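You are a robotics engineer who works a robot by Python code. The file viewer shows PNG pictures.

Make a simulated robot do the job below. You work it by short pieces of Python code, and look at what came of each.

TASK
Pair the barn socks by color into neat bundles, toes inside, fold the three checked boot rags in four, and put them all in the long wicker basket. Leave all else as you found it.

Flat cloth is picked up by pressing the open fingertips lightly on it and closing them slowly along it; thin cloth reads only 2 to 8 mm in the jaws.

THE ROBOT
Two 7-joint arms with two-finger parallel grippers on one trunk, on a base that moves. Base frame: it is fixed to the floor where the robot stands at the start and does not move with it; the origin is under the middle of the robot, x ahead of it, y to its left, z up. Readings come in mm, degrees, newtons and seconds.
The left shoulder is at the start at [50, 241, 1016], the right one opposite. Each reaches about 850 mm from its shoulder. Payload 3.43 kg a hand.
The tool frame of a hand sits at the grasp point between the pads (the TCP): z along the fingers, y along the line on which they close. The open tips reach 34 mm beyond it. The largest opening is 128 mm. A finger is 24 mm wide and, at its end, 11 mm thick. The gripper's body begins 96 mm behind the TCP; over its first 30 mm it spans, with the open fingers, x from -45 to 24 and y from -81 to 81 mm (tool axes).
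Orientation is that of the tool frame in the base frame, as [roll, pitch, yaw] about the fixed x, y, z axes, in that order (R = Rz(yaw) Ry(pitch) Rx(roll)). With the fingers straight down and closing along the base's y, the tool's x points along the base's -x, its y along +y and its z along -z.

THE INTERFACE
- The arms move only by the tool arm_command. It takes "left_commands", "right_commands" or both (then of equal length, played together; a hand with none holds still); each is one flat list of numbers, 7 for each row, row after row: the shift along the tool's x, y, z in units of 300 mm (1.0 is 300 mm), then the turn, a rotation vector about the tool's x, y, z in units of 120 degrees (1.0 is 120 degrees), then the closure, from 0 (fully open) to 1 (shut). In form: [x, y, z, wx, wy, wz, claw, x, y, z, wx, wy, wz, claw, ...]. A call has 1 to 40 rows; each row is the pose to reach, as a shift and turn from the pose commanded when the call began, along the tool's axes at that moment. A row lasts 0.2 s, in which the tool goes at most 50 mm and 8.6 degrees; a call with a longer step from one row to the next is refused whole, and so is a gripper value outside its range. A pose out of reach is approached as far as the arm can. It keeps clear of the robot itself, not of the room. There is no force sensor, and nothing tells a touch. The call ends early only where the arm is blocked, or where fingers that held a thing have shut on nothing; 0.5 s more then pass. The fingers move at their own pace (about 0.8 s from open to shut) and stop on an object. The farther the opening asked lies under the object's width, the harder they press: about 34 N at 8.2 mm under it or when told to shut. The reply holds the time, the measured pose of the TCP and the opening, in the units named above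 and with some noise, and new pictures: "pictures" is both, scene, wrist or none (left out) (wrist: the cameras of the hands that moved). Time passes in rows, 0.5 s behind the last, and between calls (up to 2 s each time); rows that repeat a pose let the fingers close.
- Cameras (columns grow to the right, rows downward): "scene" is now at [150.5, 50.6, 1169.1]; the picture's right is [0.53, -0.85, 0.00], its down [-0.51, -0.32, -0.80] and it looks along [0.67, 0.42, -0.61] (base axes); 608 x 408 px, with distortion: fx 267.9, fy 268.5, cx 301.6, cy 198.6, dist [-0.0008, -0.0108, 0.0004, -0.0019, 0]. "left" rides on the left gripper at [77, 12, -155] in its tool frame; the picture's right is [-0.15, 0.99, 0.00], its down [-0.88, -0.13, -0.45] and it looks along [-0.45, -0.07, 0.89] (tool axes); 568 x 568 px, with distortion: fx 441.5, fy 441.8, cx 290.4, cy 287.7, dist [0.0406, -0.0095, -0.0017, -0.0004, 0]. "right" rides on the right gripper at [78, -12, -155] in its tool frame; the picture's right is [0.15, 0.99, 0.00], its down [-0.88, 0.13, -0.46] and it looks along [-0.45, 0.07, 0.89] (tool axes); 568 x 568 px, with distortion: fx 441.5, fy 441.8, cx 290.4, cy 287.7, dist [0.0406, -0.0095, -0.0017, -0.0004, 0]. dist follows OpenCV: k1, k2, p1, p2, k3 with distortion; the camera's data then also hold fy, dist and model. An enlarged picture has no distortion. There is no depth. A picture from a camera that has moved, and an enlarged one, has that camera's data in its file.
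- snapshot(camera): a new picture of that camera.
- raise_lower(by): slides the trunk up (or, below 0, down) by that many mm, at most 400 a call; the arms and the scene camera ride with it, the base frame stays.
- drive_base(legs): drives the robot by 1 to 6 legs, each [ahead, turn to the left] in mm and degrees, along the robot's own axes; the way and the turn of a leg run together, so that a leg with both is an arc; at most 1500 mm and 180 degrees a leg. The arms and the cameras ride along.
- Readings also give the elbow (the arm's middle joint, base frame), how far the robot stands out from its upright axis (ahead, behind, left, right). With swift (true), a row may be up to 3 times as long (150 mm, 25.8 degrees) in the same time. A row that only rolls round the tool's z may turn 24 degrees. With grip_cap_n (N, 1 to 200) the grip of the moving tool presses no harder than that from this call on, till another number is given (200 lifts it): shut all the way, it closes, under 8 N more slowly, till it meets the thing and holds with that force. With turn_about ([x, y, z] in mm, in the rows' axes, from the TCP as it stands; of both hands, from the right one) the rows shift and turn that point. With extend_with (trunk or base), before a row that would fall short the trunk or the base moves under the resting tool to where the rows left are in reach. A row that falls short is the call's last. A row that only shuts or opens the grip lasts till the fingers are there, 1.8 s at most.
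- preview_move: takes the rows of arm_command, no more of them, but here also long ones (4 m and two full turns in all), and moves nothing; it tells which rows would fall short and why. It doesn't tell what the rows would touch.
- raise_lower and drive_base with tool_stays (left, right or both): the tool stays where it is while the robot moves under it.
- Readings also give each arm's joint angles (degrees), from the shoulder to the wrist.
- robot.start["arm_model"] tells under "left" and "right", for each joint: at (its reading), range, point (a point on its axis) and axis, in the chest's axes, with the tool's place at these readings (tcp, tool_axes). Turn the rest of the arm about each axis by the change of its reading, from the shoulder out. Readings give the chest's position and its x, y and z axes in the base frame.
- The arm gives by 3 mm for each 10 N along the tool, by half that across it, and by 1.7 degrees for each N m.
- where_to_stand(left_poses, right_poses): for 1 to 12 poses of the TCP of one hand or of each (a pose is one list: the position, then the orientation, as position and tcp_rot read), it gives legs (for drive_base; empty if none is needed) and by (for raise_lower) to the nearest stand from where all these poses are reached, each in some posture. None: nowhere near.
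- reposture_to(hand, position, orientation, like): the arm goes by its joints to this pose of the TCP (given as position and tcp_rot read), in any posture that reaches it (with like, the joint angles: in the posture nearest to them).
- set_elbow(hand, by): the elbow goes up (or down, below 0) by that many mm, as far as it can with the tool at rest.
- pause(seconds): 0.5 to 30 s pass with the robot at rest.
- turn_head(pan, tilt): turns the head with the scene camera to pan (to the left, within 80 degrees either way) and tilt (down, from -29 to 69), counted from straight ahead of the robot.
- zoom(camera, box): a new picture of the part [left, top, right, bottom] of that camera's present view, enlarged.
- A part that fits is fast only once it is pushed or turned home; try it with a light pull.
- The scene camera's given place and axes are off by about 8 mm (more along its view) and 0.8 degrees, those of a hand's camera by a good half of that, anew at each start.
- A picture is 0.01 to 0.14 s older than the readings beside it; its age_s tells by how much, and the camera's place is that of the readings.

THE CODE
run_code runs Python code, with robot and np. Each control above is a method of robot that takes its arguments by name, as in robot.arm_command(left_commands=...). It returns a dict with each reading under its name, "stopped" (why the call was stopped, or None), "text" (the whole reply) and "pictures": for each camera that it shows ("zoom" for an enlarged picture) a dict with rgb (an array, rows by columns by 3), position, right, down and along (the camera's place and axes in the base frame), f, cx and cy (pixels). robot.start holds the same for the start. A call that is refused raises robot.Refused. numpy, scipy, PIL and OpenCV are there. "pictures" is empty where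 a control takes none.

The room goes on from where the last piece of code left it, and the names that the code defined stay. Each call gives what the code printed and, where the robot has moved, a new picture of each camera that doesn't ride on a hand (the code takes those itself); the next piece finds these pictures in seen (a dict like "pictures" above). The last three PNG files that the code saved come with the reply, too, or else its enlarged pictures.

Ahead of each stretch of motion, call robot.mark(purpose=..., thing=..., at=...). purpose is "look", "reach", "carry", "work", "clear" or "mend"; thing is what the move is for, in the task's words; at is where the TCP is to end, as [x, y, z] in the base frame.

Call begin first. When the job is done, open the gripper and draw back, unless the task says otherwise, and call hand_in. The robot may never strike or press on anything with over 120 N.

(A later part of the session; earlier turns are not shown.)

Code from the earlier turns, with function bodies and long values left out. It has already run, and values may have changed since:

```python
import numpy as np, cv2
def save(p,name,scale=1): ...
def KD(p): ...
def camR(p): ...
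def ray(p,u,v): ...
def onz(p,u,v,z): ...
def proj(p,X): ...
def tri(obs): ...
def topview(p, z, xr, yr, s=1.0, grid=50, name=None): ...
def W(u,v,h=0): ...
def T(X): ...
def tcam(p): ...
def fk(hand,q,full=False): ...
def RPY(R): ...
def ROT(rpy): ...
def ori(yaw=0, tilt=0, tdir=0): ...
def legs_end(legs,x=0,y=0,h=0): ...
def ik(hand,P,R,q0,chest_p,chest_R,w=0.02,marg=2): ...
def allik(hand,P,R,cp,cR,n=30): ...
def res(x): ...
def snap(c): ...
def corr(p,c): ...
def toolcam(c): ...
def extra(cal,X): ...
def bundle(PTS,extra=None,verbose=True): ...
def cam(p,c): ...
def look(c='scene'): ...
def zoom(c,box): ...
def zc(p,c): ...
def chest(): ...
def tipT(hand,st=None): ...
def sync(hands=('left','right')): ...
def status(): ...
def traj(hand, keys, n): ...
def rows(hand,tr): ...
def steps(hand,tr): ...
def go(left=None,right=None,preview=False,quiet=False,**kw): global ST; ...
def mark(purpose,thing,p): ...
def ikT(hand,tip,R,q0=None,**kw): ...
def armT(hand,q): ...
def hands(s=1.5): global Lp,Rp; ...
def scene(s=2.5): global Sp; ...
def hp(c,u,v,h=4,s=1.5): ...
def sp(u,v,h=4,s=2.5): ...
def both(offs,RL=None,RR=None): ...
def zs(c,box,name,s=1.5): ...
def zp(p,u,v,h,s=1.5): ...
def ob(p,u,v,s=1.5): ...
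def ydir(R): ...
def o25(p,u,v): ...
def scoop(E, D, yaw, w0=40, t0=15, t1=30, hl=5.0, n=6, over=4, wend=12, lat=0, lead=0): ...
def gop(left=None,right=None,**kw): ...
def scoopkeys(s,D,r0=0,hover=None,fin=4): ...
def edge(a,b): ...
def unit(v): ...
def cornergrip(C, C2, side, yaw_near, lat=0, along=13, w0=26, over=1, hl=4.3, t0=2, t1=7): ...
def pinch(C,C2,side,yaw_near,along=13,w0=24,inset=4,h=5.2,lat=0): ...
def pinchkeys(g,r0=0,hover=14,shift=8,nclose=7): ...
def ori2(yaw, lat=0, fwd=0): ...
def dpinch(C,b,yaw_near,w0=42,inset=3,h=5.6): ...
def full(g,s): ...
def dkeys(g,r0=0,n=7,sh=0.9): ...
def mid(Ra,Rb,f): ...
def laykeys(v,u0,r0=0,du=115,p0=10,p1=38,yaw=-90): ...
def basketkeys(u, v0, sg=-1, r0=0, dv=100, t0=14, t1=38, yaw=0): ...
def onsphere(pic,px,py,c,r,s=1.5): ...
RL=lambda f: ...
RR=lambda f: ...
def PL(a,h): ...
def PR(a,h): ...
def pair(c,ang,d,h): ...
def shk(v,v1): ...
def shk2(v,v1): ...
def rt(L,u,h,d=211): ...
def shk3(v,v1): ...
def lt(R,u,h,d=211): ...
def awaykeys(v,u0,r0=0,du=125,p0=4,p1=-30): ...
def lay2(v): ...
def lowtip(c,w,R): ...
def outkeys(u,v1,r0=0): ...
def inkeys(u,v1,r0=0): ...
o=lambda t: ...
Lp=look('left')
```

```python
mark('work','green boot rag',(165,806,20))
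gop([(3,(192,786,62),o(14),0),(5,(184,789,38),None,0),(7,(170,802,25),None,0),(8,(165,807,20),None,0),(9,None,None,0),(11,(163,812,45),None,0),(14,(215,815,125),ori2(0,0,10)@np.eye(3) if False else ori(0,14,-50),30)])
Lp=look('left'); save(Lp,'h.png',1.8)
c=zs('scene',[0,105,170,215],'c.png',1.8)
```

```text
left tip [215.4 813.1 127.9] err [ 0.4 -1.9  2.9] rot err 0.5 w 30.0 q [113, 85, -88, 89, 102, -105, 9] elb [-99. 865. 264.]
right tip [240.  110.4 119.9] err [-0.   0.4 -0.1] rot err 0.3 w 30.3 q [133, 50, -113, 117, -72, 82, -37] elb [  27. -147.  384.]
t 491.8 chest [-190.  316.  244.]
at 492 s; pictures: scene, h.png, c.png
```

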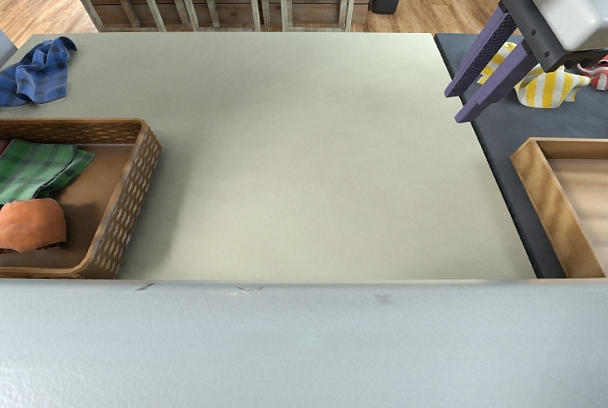

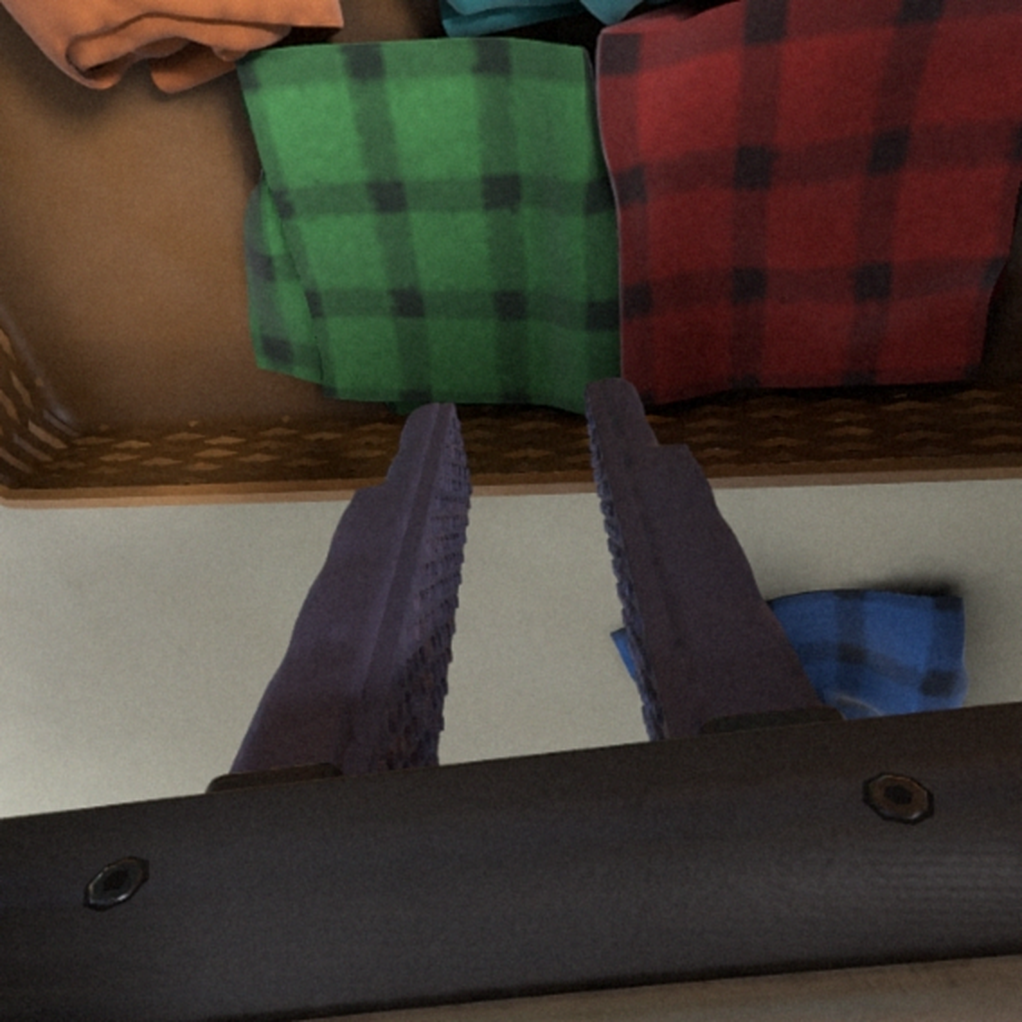

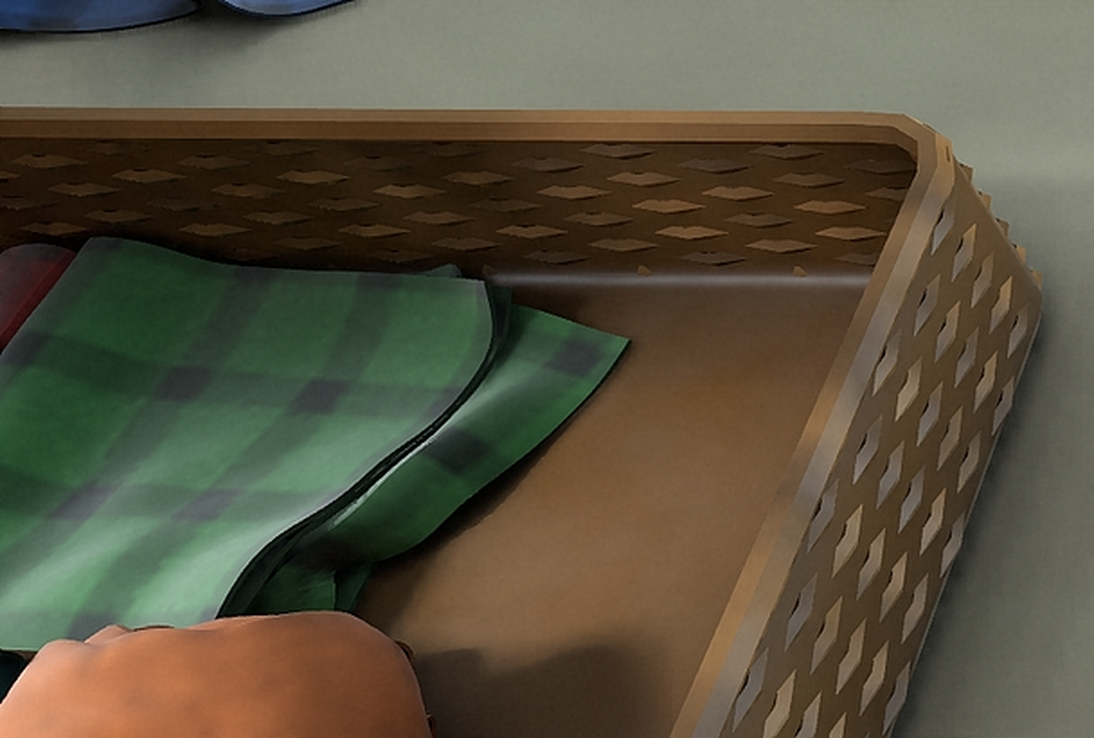

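```python
a=zs('left',[130,160,240,270],'a.png',1.5)
c=zs('scene',[50,135,104,171],'c.png',1.6)
```

```text
at 492 s; pictures: a.png, c.png
```

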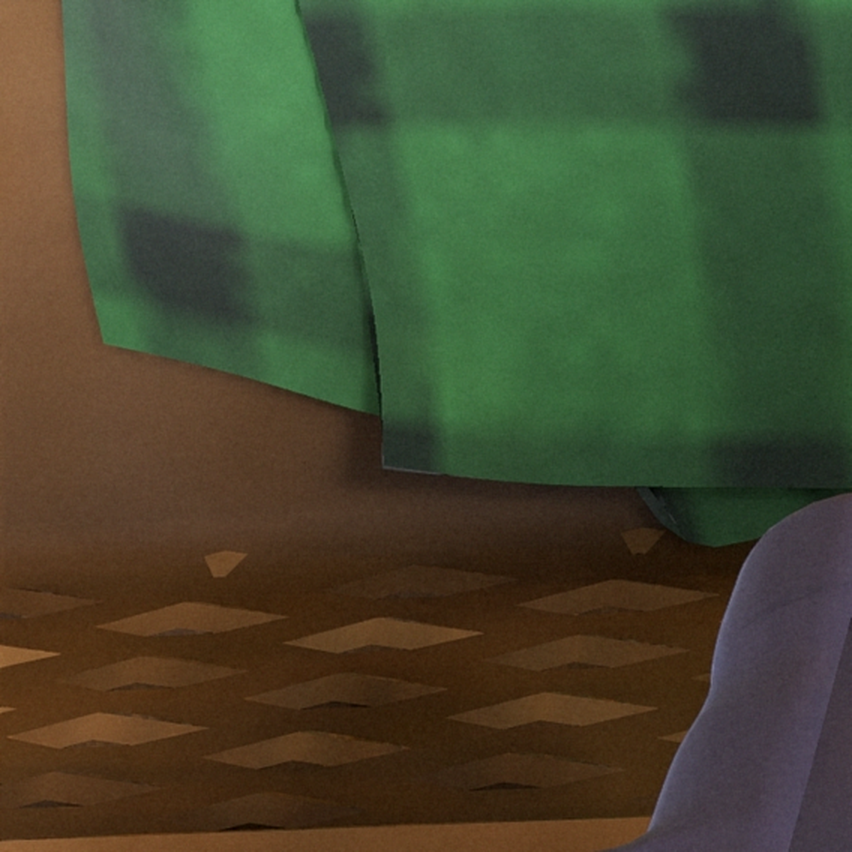

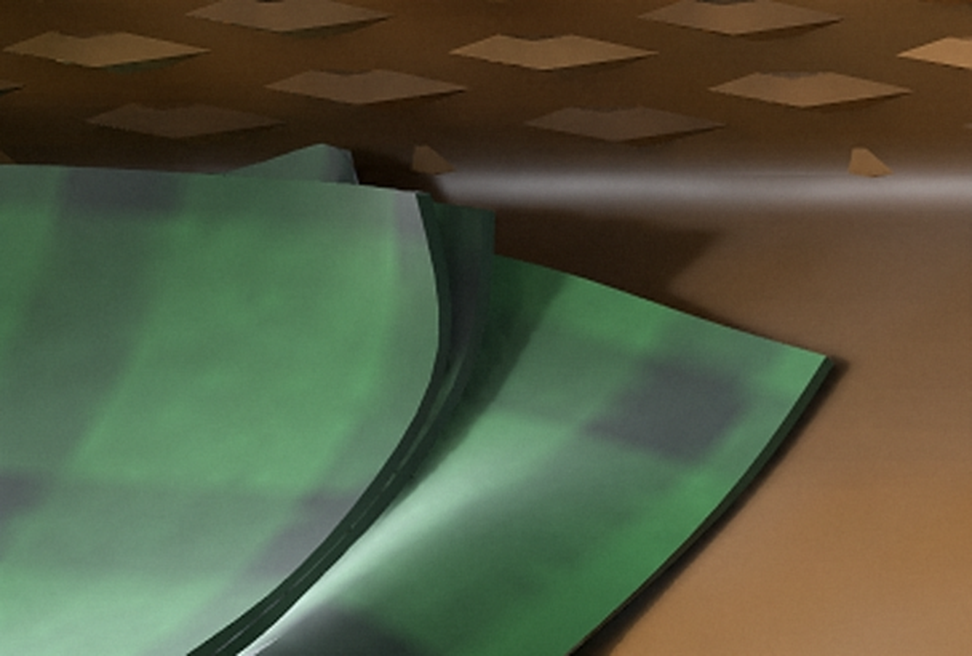

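```python
mark('mend','green boot rag',(222,684,70))
gop([(3,(215,790,120),ori(22,10,-70),34),(8,(220,715,100),ori(62,3,-70),40),(12,(222,684,70),ori(90),40)])
Lp=look('left'); save(Lp,'h.png',1.8)
c=zs('scene',[0,105,170,215],'c.png',1.8)
```

```text
left tip [222.5 682.1  72. ] err [ 0.5 -1.9  2. ] rot err 0.8 w 40.0 q [108, 69, -94, 106, 100, -101, 128] elb [-21. 842. 283.]
right tip [239.8 110.3 120.2] err [-0.2  0.3  0.2] rot err 0.3 w 30.3 q [133, 50, -113, 117, -72, 82, -37] elb [  27. -147.  384.]
t 494.6 chest [-190.  316.  244.]
at 495 s; pictures: scene, h.png, c.png
```

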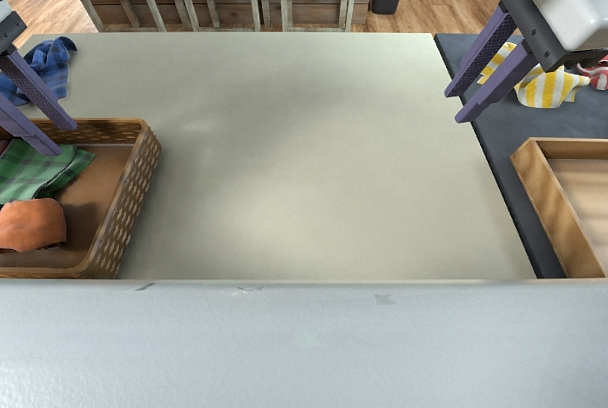

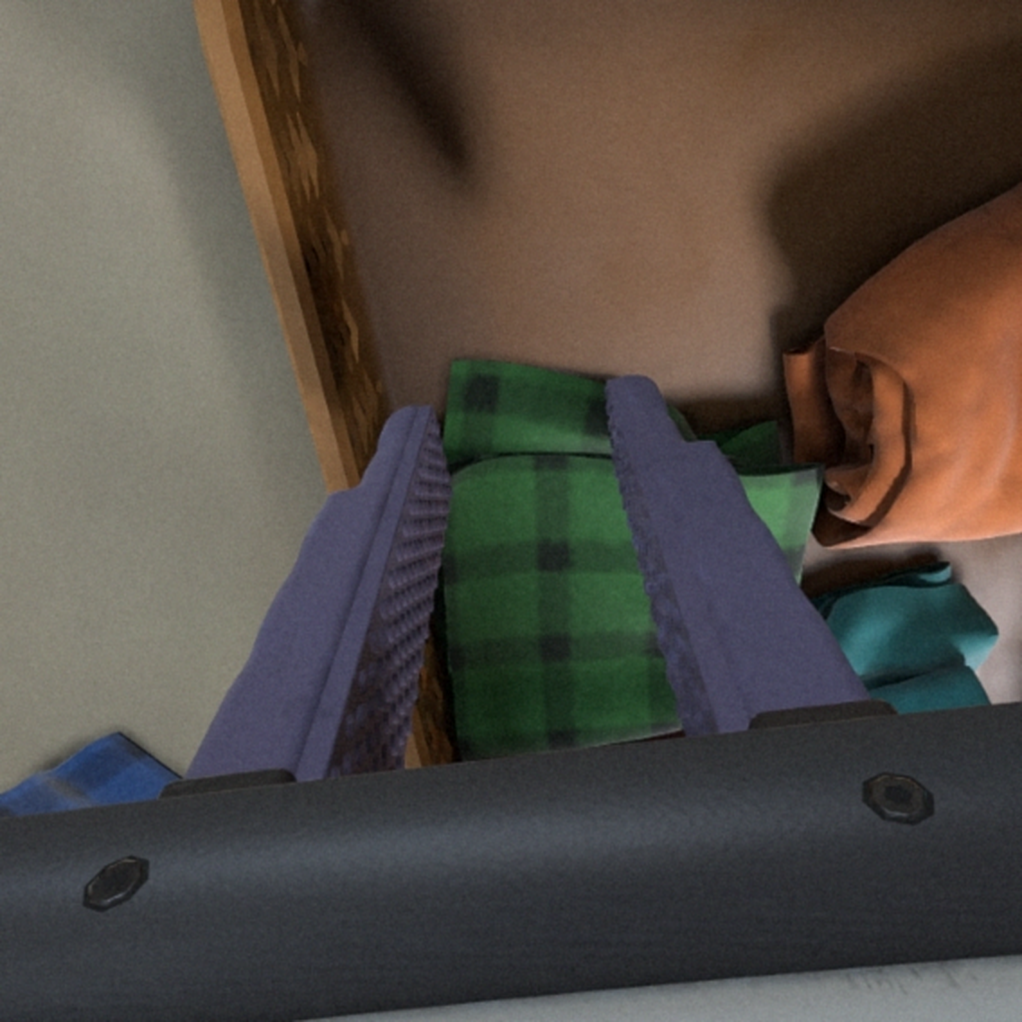

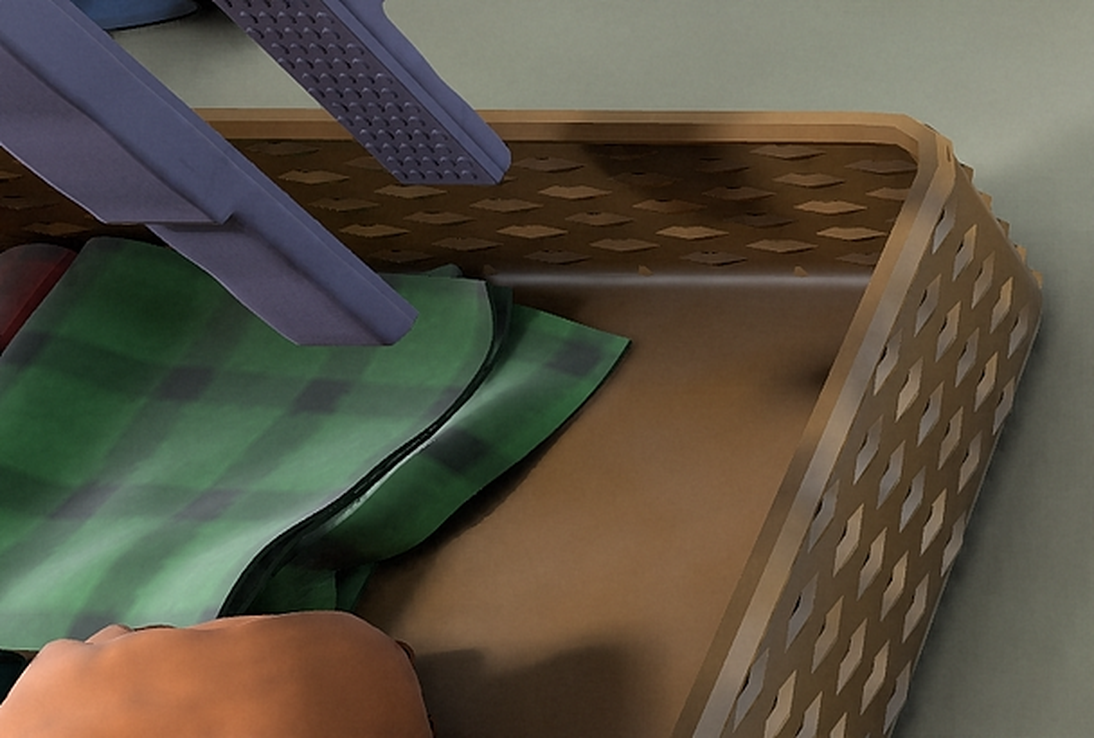

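```python
a=zs('left',[235,175,375,315],'a.png',1.5)
c=zs('scene',[30,142,105,202],'c.png',1.8)
```

```text
at 495 s; pictures: a.png, c.png
```

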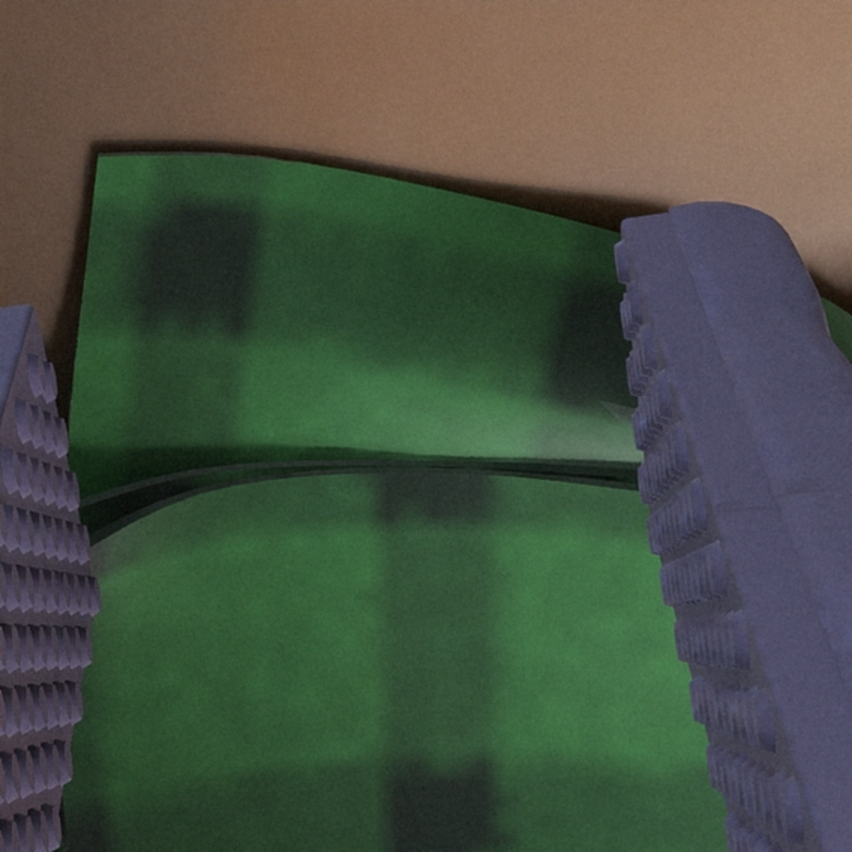

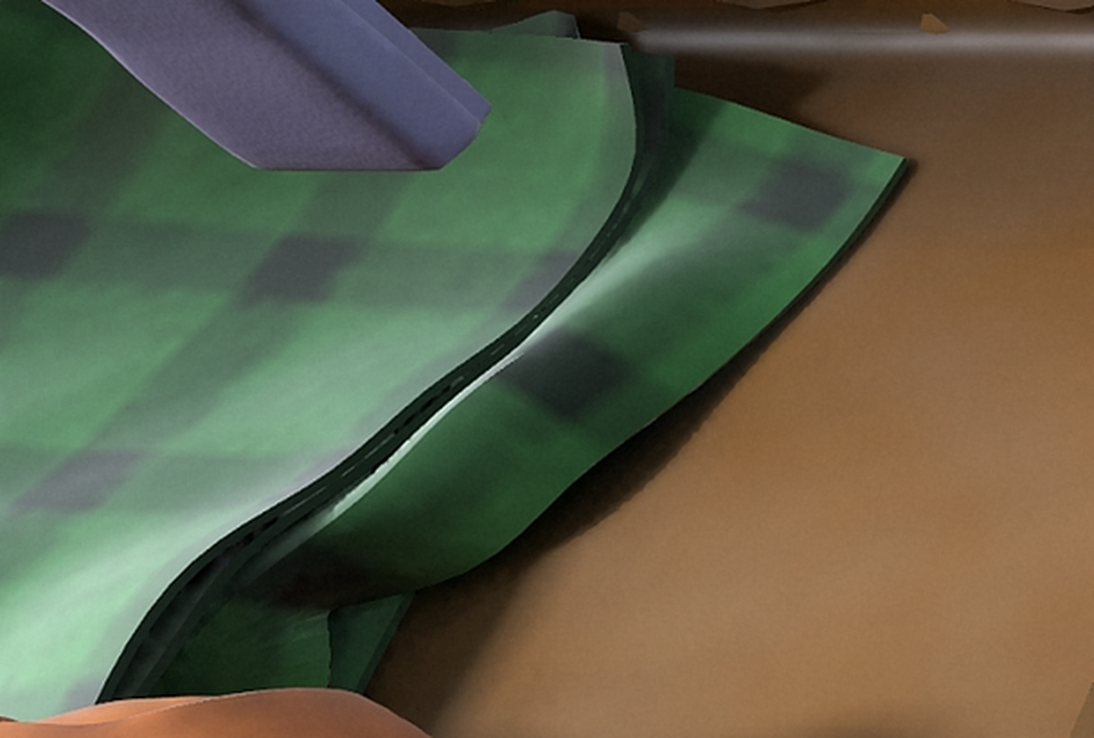

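```python
for n,(p,q) in dict(B=((98,153),(906,158)),k1=((200,268),(800,195)),k2=((610,345),(567,372)),top=((435,495),(545,280)),top2=((442,810),(298,268))).items(): print(n,tri([ob(a,*p),ob(c,*q,1.8)]))
print([np.round(zp(a,x,y,14),1) for x,y in [(98,153),(300,160),(620,232),(75,440),(300,450),(600,455)]])
```

```text
B (array([245.6, 678.1,   8.2]), [0.5, 0.5])
k1 (array([238.2, 689.8,   8.9]), [0.7, 0.7])
k2 (array([201.4, 699.6,  17.4]), [0.7, 0.7])
top (array([219.2, 713.5,  14. ]), [0.8, 0.8])
top2 (array([222.3, 749.3,  12.7]), [0.3, 0.3])
[array([244.6, 676.8,  14. ]), array([226.7, 680. ,  14. ]), array([198.9, 690.7,  14. ]), array([251.6, 703.8,  14. ]), array([230.8, 707.8,  14. ]), array([202.7, 712.3,  14. ])]
at 495 s; pictures: none, as the robot has not moved
```

```python
mark('mend','green boot rag',(219,696,10))
gop([(3,(219.5,696,24),ori(74),33),(5,(219.5,696,10),None,33),(6,None,None,33)])
c=zs('scene',[20,132,110,202],'c.png',1.8)
```

```text
left tip [219.8 694.3  14. ] err [ 0.3 -1.7  4. ] rot err 0.6 w 33.1 q [101, 73, -96, 108, 95, -94, 110] elb [-34. 849. 264.]
right tip [239.7 110.1 120.2] err [-0.3  0.1  0.2] rot err 0.3 w 30.3 q [133, 50, -113, 117, -72, 82, -37] elb [  27. -147.  384.]
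t 496.0 chest [-190.  316.  244.]
at 496 s; pictures: scene, c.png
```

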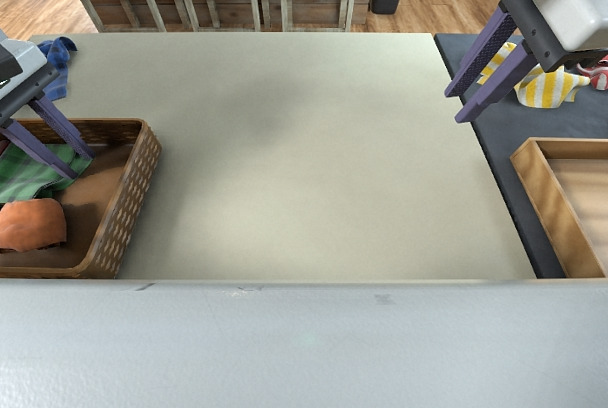

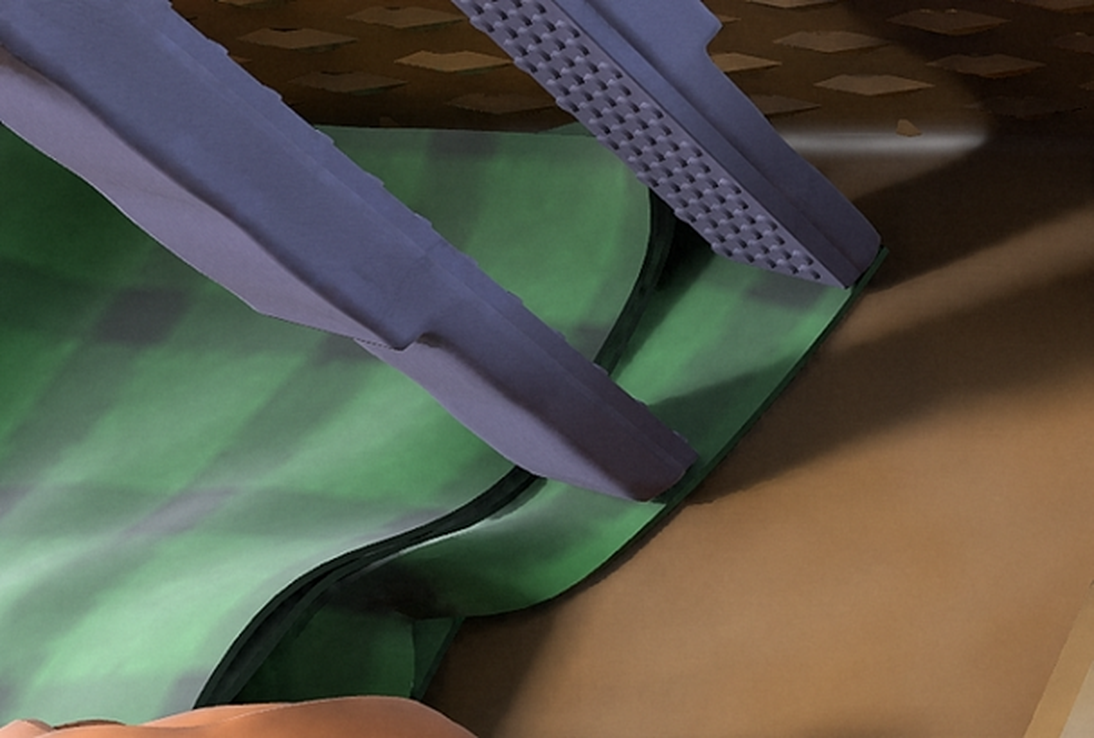

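```python
gop([(5,(229,693.3,10),None,13),(7,(233.5,692,10),None,3.5),(8,None,None,3.5),(10,(233,697,28),None,3.5),(13,(232,712,62),None,3.5)])
Lp=look('left'); save(Lp,'h.png',1.8)
c=zs('scene',[0,105,120,205],'c.png',1.8)
```

```text
left tip [232.4 710.9  63.8] err [ 0.4 -1.1  1.8] rot err 0.6 w 4.0 q [108, 71, -95, 102, 98, -101, 105] elb [-29. 845. 278.]
right tip [239.8 110.3 120. ] err [-0.2  0.3  0. ] rot err 0.2 w 30.3 q [133, 50, -113, 117, -72, 82, -37] elb [  27. -147.  384.]
t 499.0 chest [-190.  316.  243.]
at 499 s; pictures: scene, h.png, c.png
```

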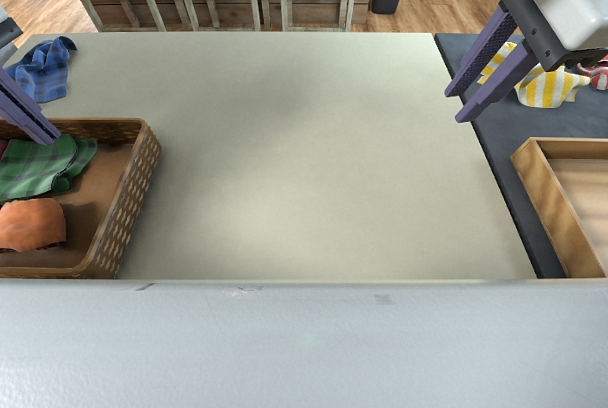

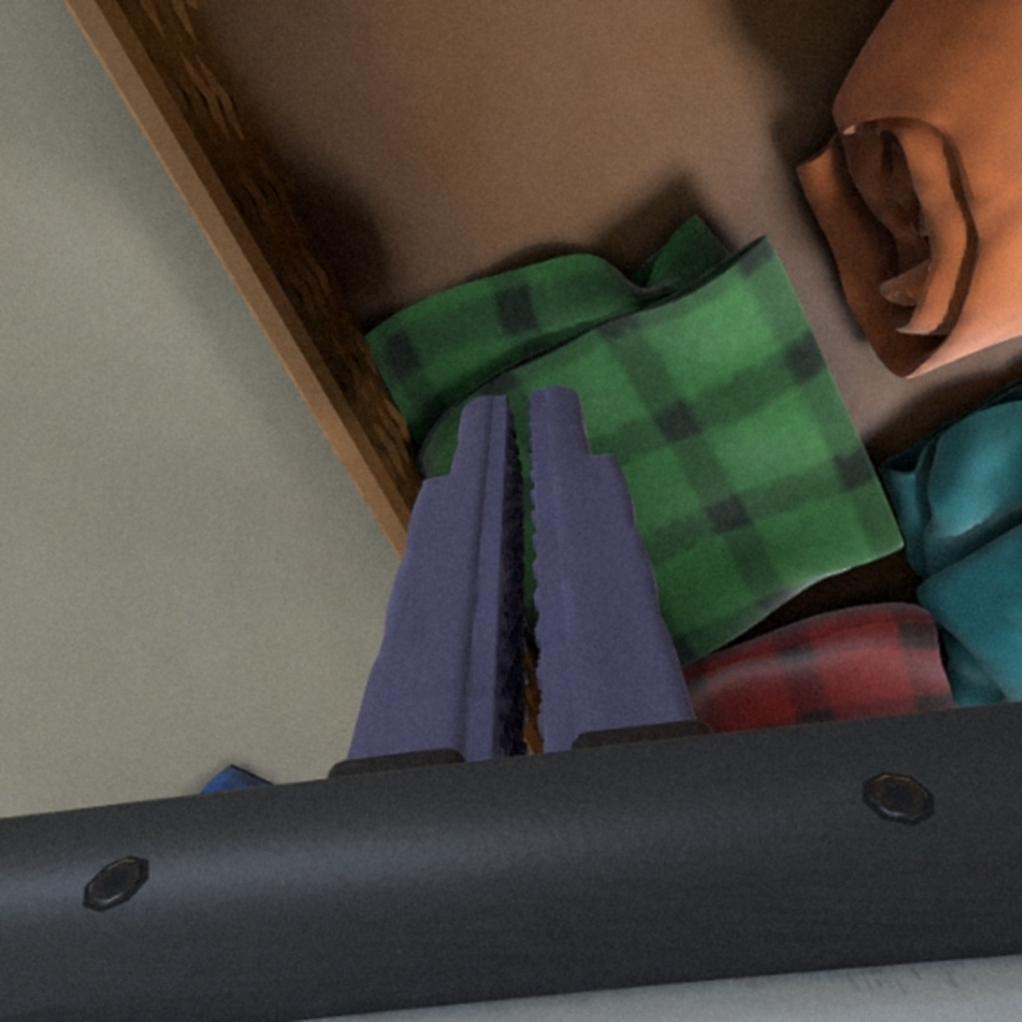

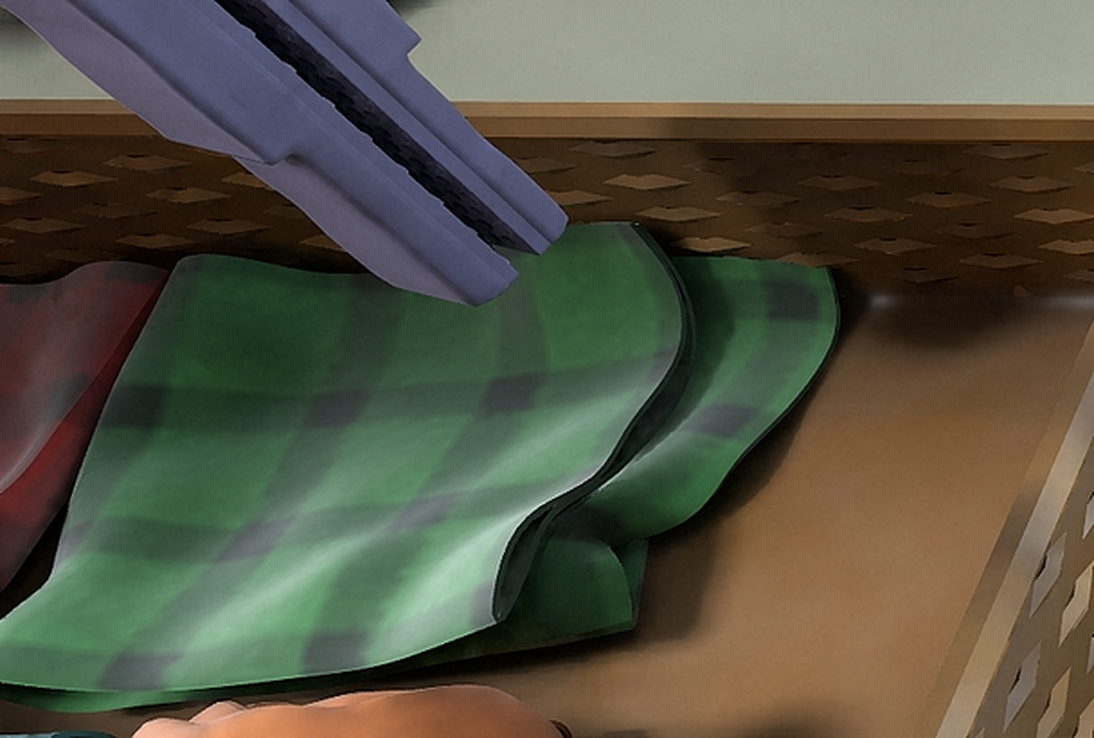

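```python
for n,(p,q) in dict(B=((366,334),(832,267)),k1=((399,352),(790,300)),k2=((515,307),(725,420)),nearbot=((696,216),(637,628)),neartop=((764,237),(497,622)),x1=((680,420),(425,512))).items(): print(n,tri([ob(Lp,*p,1.8),ob(c,*q,1.8)]))
print([np.round(zp(Lp,x,y,h,1.8),1) for x,y,h in [(430,297,15),(480,279,15),(530,265,17),(590,256,20),(480,385,26),(530,360,24),(580,333,24),(903,545,22),(680,660,24)]])
```

```text
B (array([269. , 679.5,  17.7]), [1.0, 1.0])
k1 (array([263.1, 689.1,  13.6]), [0.1, 0.1])
k2 (array([227.6, 691.2,  12.1]), [0.3, 0.3])
nearbot (array([172.5, 689.8,   8.7]), [0.6, 0.6])
neartop (array([161.2, 698. ,  29.1]), [0.2, 0.2])
x1 (array([196. , 739.7,  19.1]), [0.6, 0.6])
[array([247.6, 678.6,  15. ]), array([232.8, 679.9,  15. ]), array([218.5, 681.9,  17. ]), array([202.8, 685.9,  20. ]), array([243.9, 704.2,  26. ]), array([228.4, 704. ,  24. ]), array([212.8, 702.8,  24. ]), array([145.2, 807.8,  22. ]), array([223.8, 820. ,  24. ])]
at 499 s; pictures: none, as the robot has not moved
```

```python
mark('mend','green boot rag',(217,677,14))
Rt=ori(0,6,-90)
gop([(2,(234,700,70),ori(58),14),(9,(239,659,34),Rt,40),(11,(239,657.5,13.7),None,40),(12,None,None,40),(16,(218,659,13.7),None,40),(20,(216,678,13.7),None,40)])
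Lp=look('left'); save(Lp,'h.png',1.8)
c=zs('scene',[0,105,120,205],'c.png',1.8)
```

```text
left tip [217.  675.8  16.3] err [ 1.  -2.2  2.6] rot err 0.6 w 39.8 q [99, 74, -93, 108, 99, -92, 34] elb [-41. 851. 258.]
right tip [239.7 110.1 120.1] err [-0.3  0.1  0.1] rot err 0.3 w 30.3 q [133, 50, -113, 117, -72, 82, -37] elb [  27. -147.  384.]
t 503.3 chest [-190.  316.  243.]
at 503 s; pictures: scene, h.png, c.png
```

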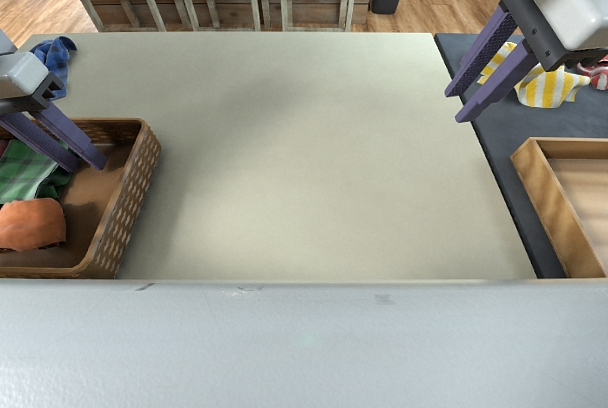

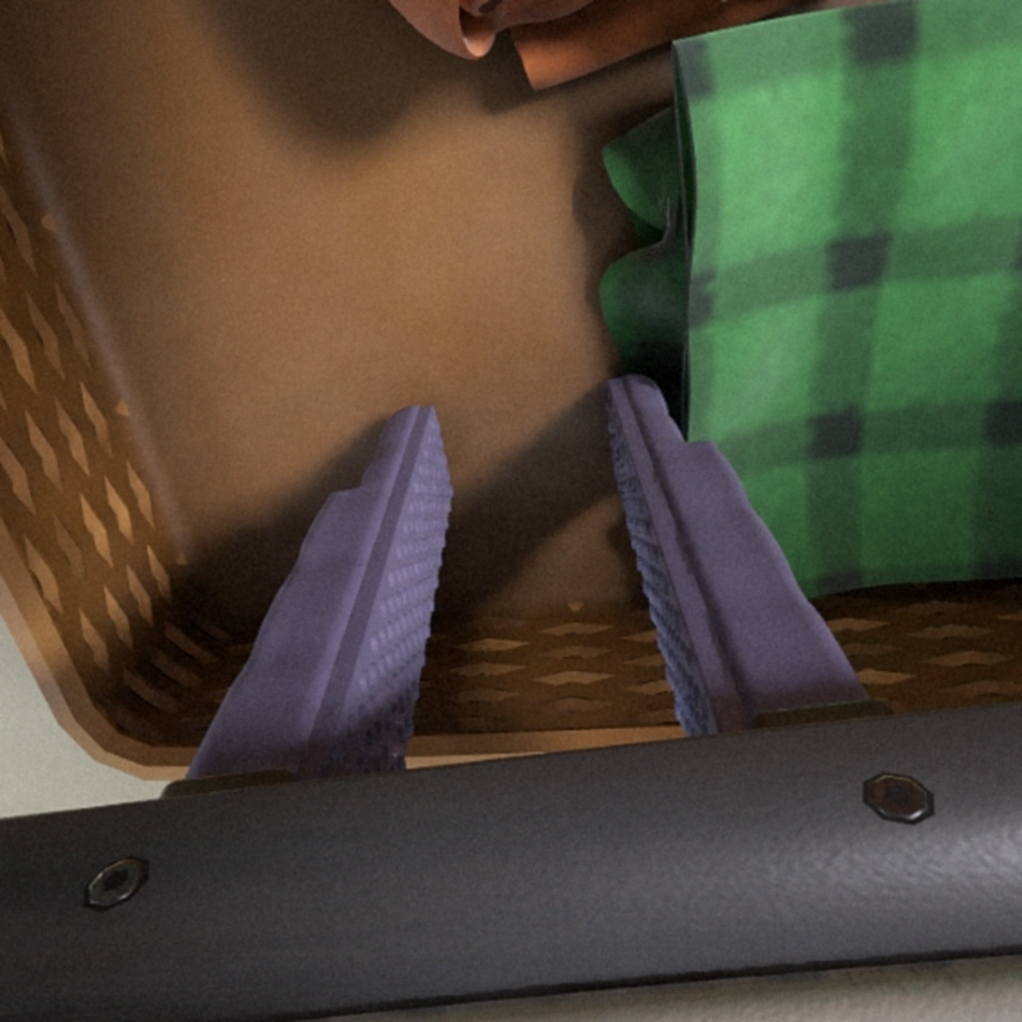

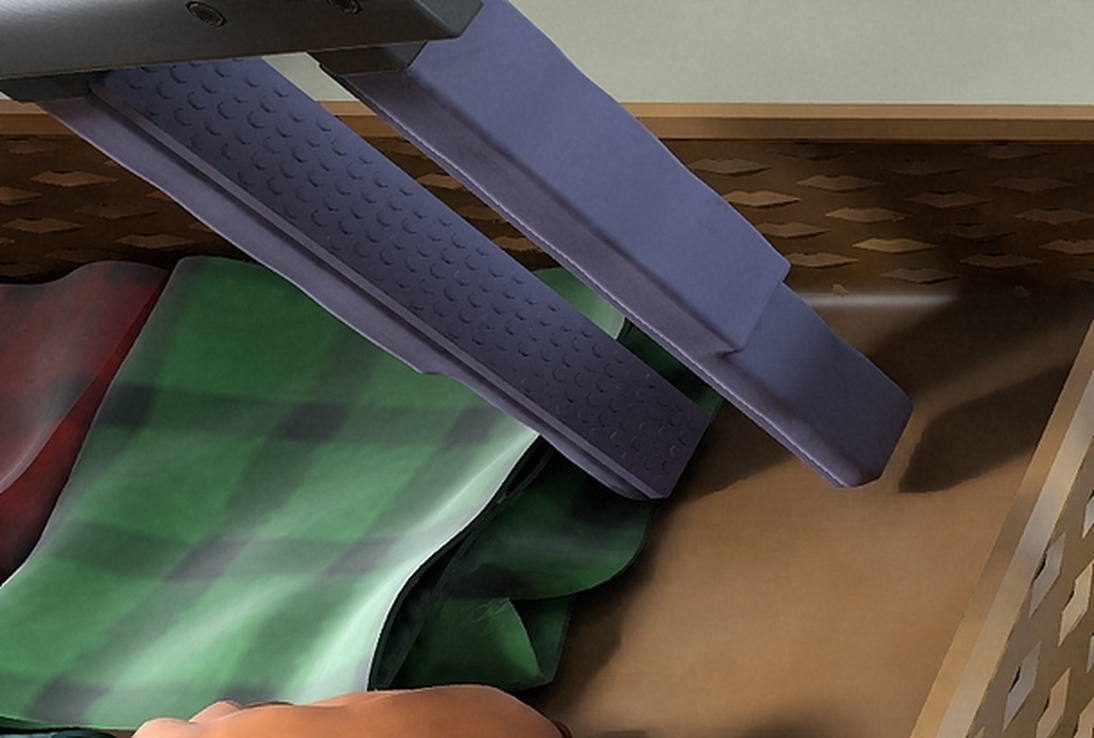

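```python
gop([(2,(218,684,13.7),None,40),(3,None,None,40),(7,(230,665,13.7),None,40),(8,None,None,40),(11,(222,668,62),None,50)])
Lp=look('left'); save(Lp,'h.png',1.8)
c=zs('scene',[0,105,120,205],'c.png',1.8)
```

```text
left tip [222.9 666.5  64.3] err [ 0.9 -1.5  2.3] rot err 0.5 w 50.1 q [105, 71, -92, 106, 103, -98, 36] elb [-28. 846. 274.]
right tip [239.8 110.3 120.2] err [-0.2  0.3  0.2] rot err 0.3 w 30.3 q [133, 50, -113, 117, -72, 82, -37] elb [  27. -147.  384.]
t 506.1 chest [-190.  316.  244.]
at 506 s; pictures: scene, h.png, c.png
```

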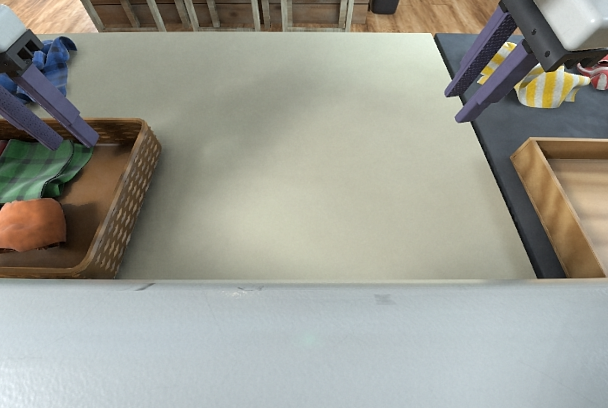

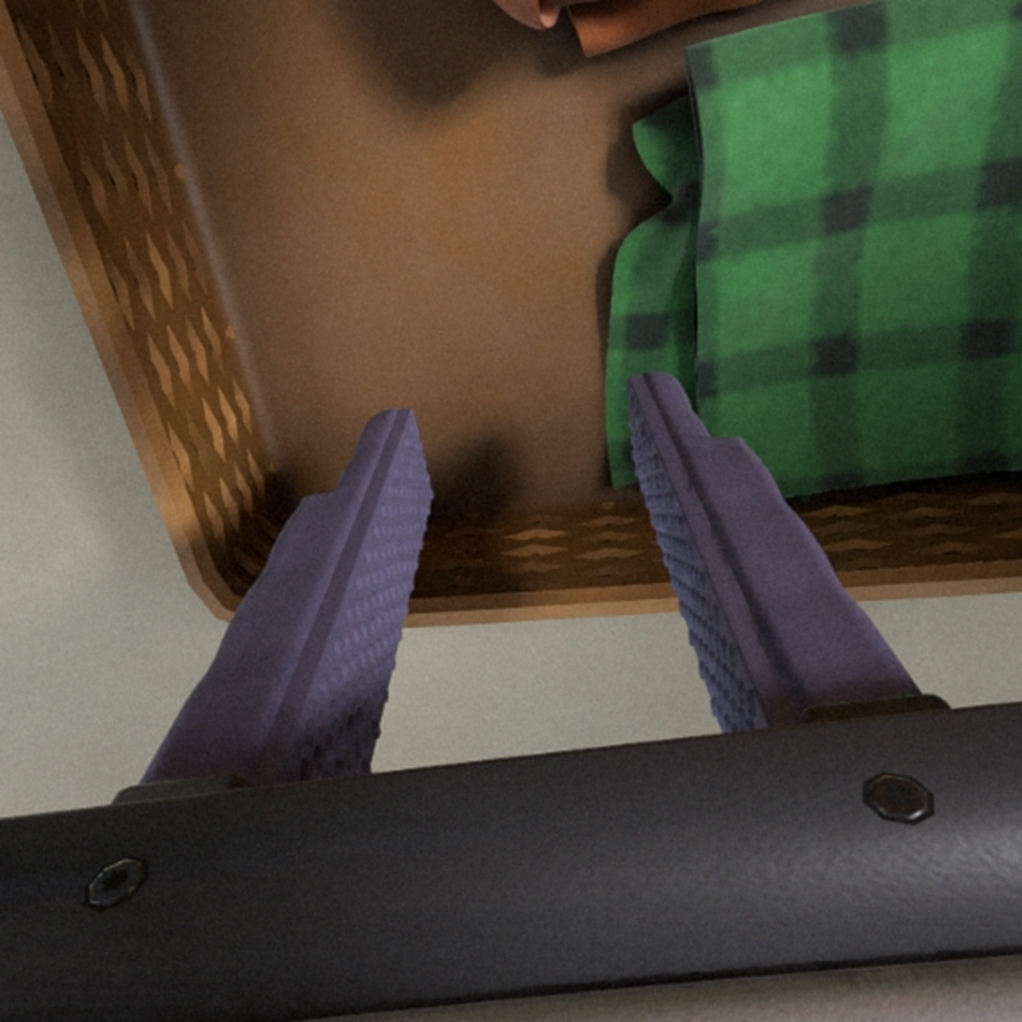

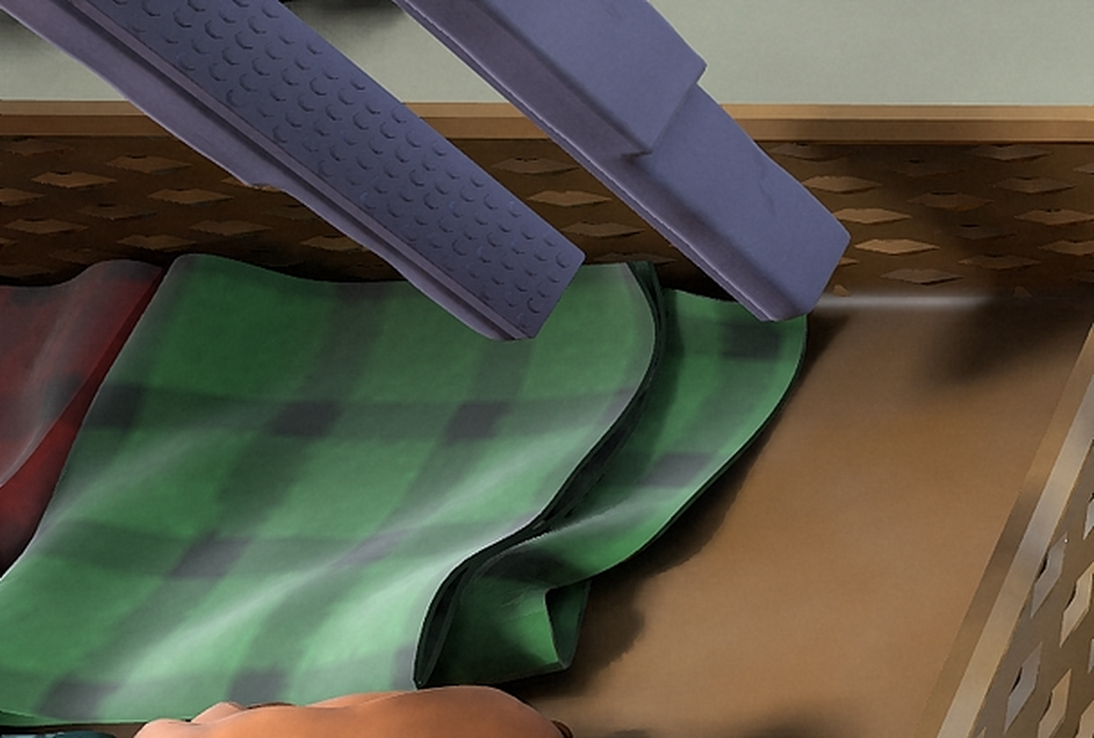

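```python
a=zs('left',[400,220,520,320],'a.png',1.5)
b=zs('left',[320,10,440,170],'b.png',1.5)
c=zs('scene',[35,155,95,205],'c.png',1.8)
```

```text
at 506 s; pictures: a.png, b.png, c.png
```

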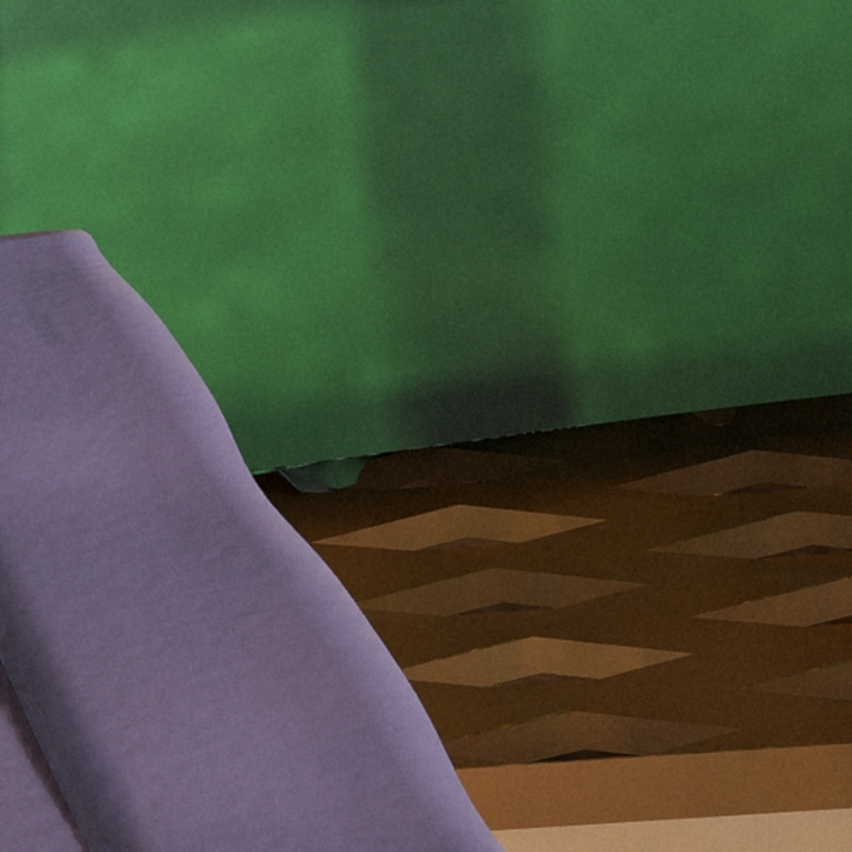

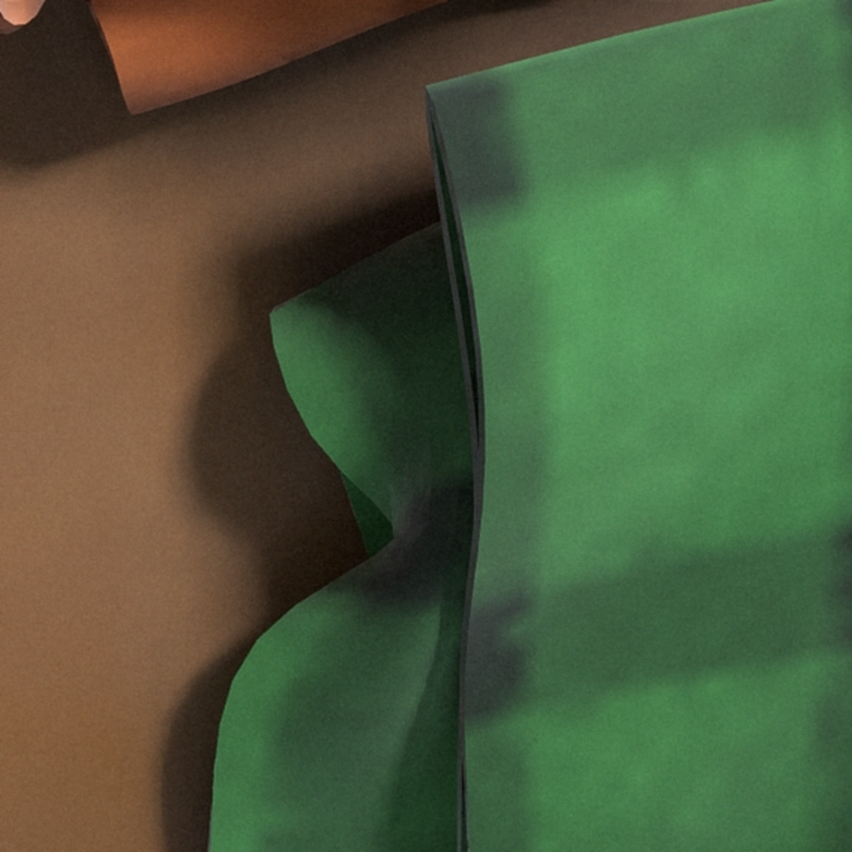

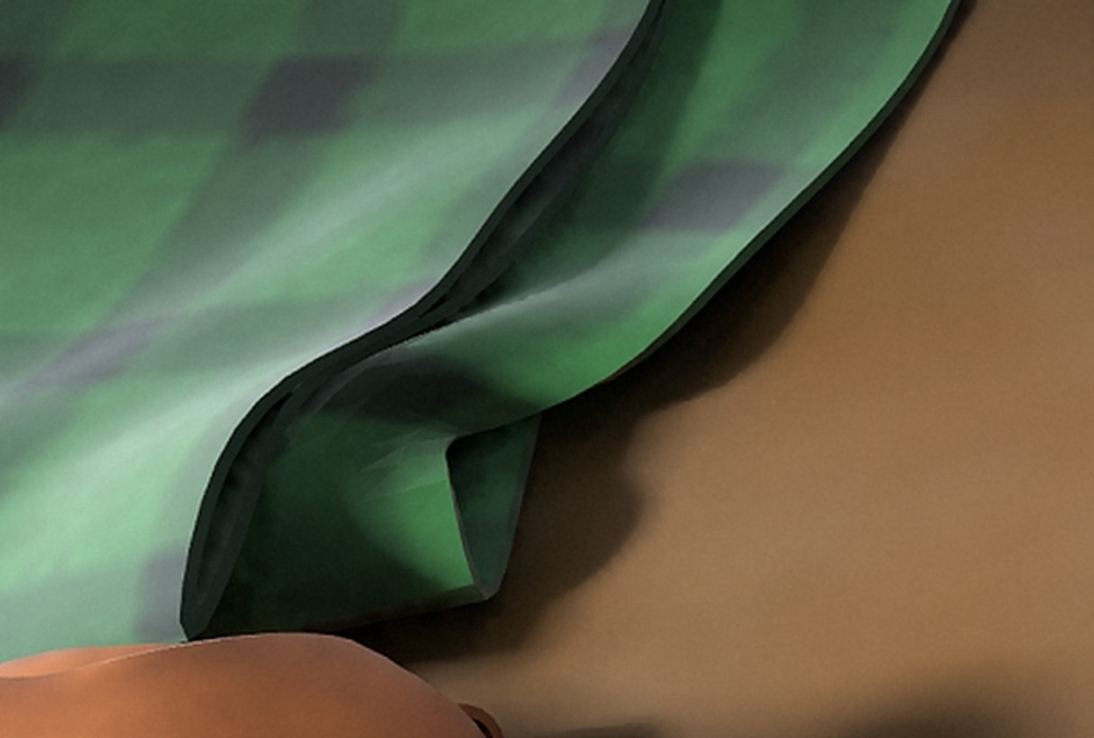

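```python
print(tri([ob(b,495,660,1.5),ob(c,400,310,1.8)]),tri([ob(b,428,88,1.5),ob(c,190,638,1.8)]),tri([ob(b,272,314,1.5),ob(c,490,598,1.8)]),tri([ob(Lp,706,378,1.8),ob(c,597,62,1.8)]),tri([ob(Lp,645,330,1.8),ob(c,712,195,1.8)]))
mark('mend','green boot rag',(207,684,38))
RG=ori(0,42,90)
gop([(3,(215,668,62),ori(0,13,90),36),(7,(207,684,38),RG,26)])
Lp=look('left'); save(Lp,'h.png',1.8)
```

```text
(array([191.1, 714. ,  20.7]), [0.4, 0.4]) (array([147.3, 710.2,  25.6]), [0.1, 0.1]) (array([161.5, 697.7,  10.7]), [0.2, 0.2]) (array([228.8, 713.1,  16.3]), [0.4, 0.4]) (array([214.1, 697. ,  11.2]), [0.2, 0.2])
left tip [208.1 682.6  40.4] err [ 1.1 -1.4  2.4] rot err 0.5 w 25.9 q [115, 42, -120, 116, 85, -110, 67] elb [ 80. 754. 336.]
right tip [239.8 110.4 120. ] err [-0.2  0.4  0. ] rot err 0.3 w 30.3 q [133, 50, -113, 117, -72, 82, -37] elb [  27. -147.  384.]
t 508.0 chest [-190.  317.  244.]
at 508 s; pictures: scene, h.png
```

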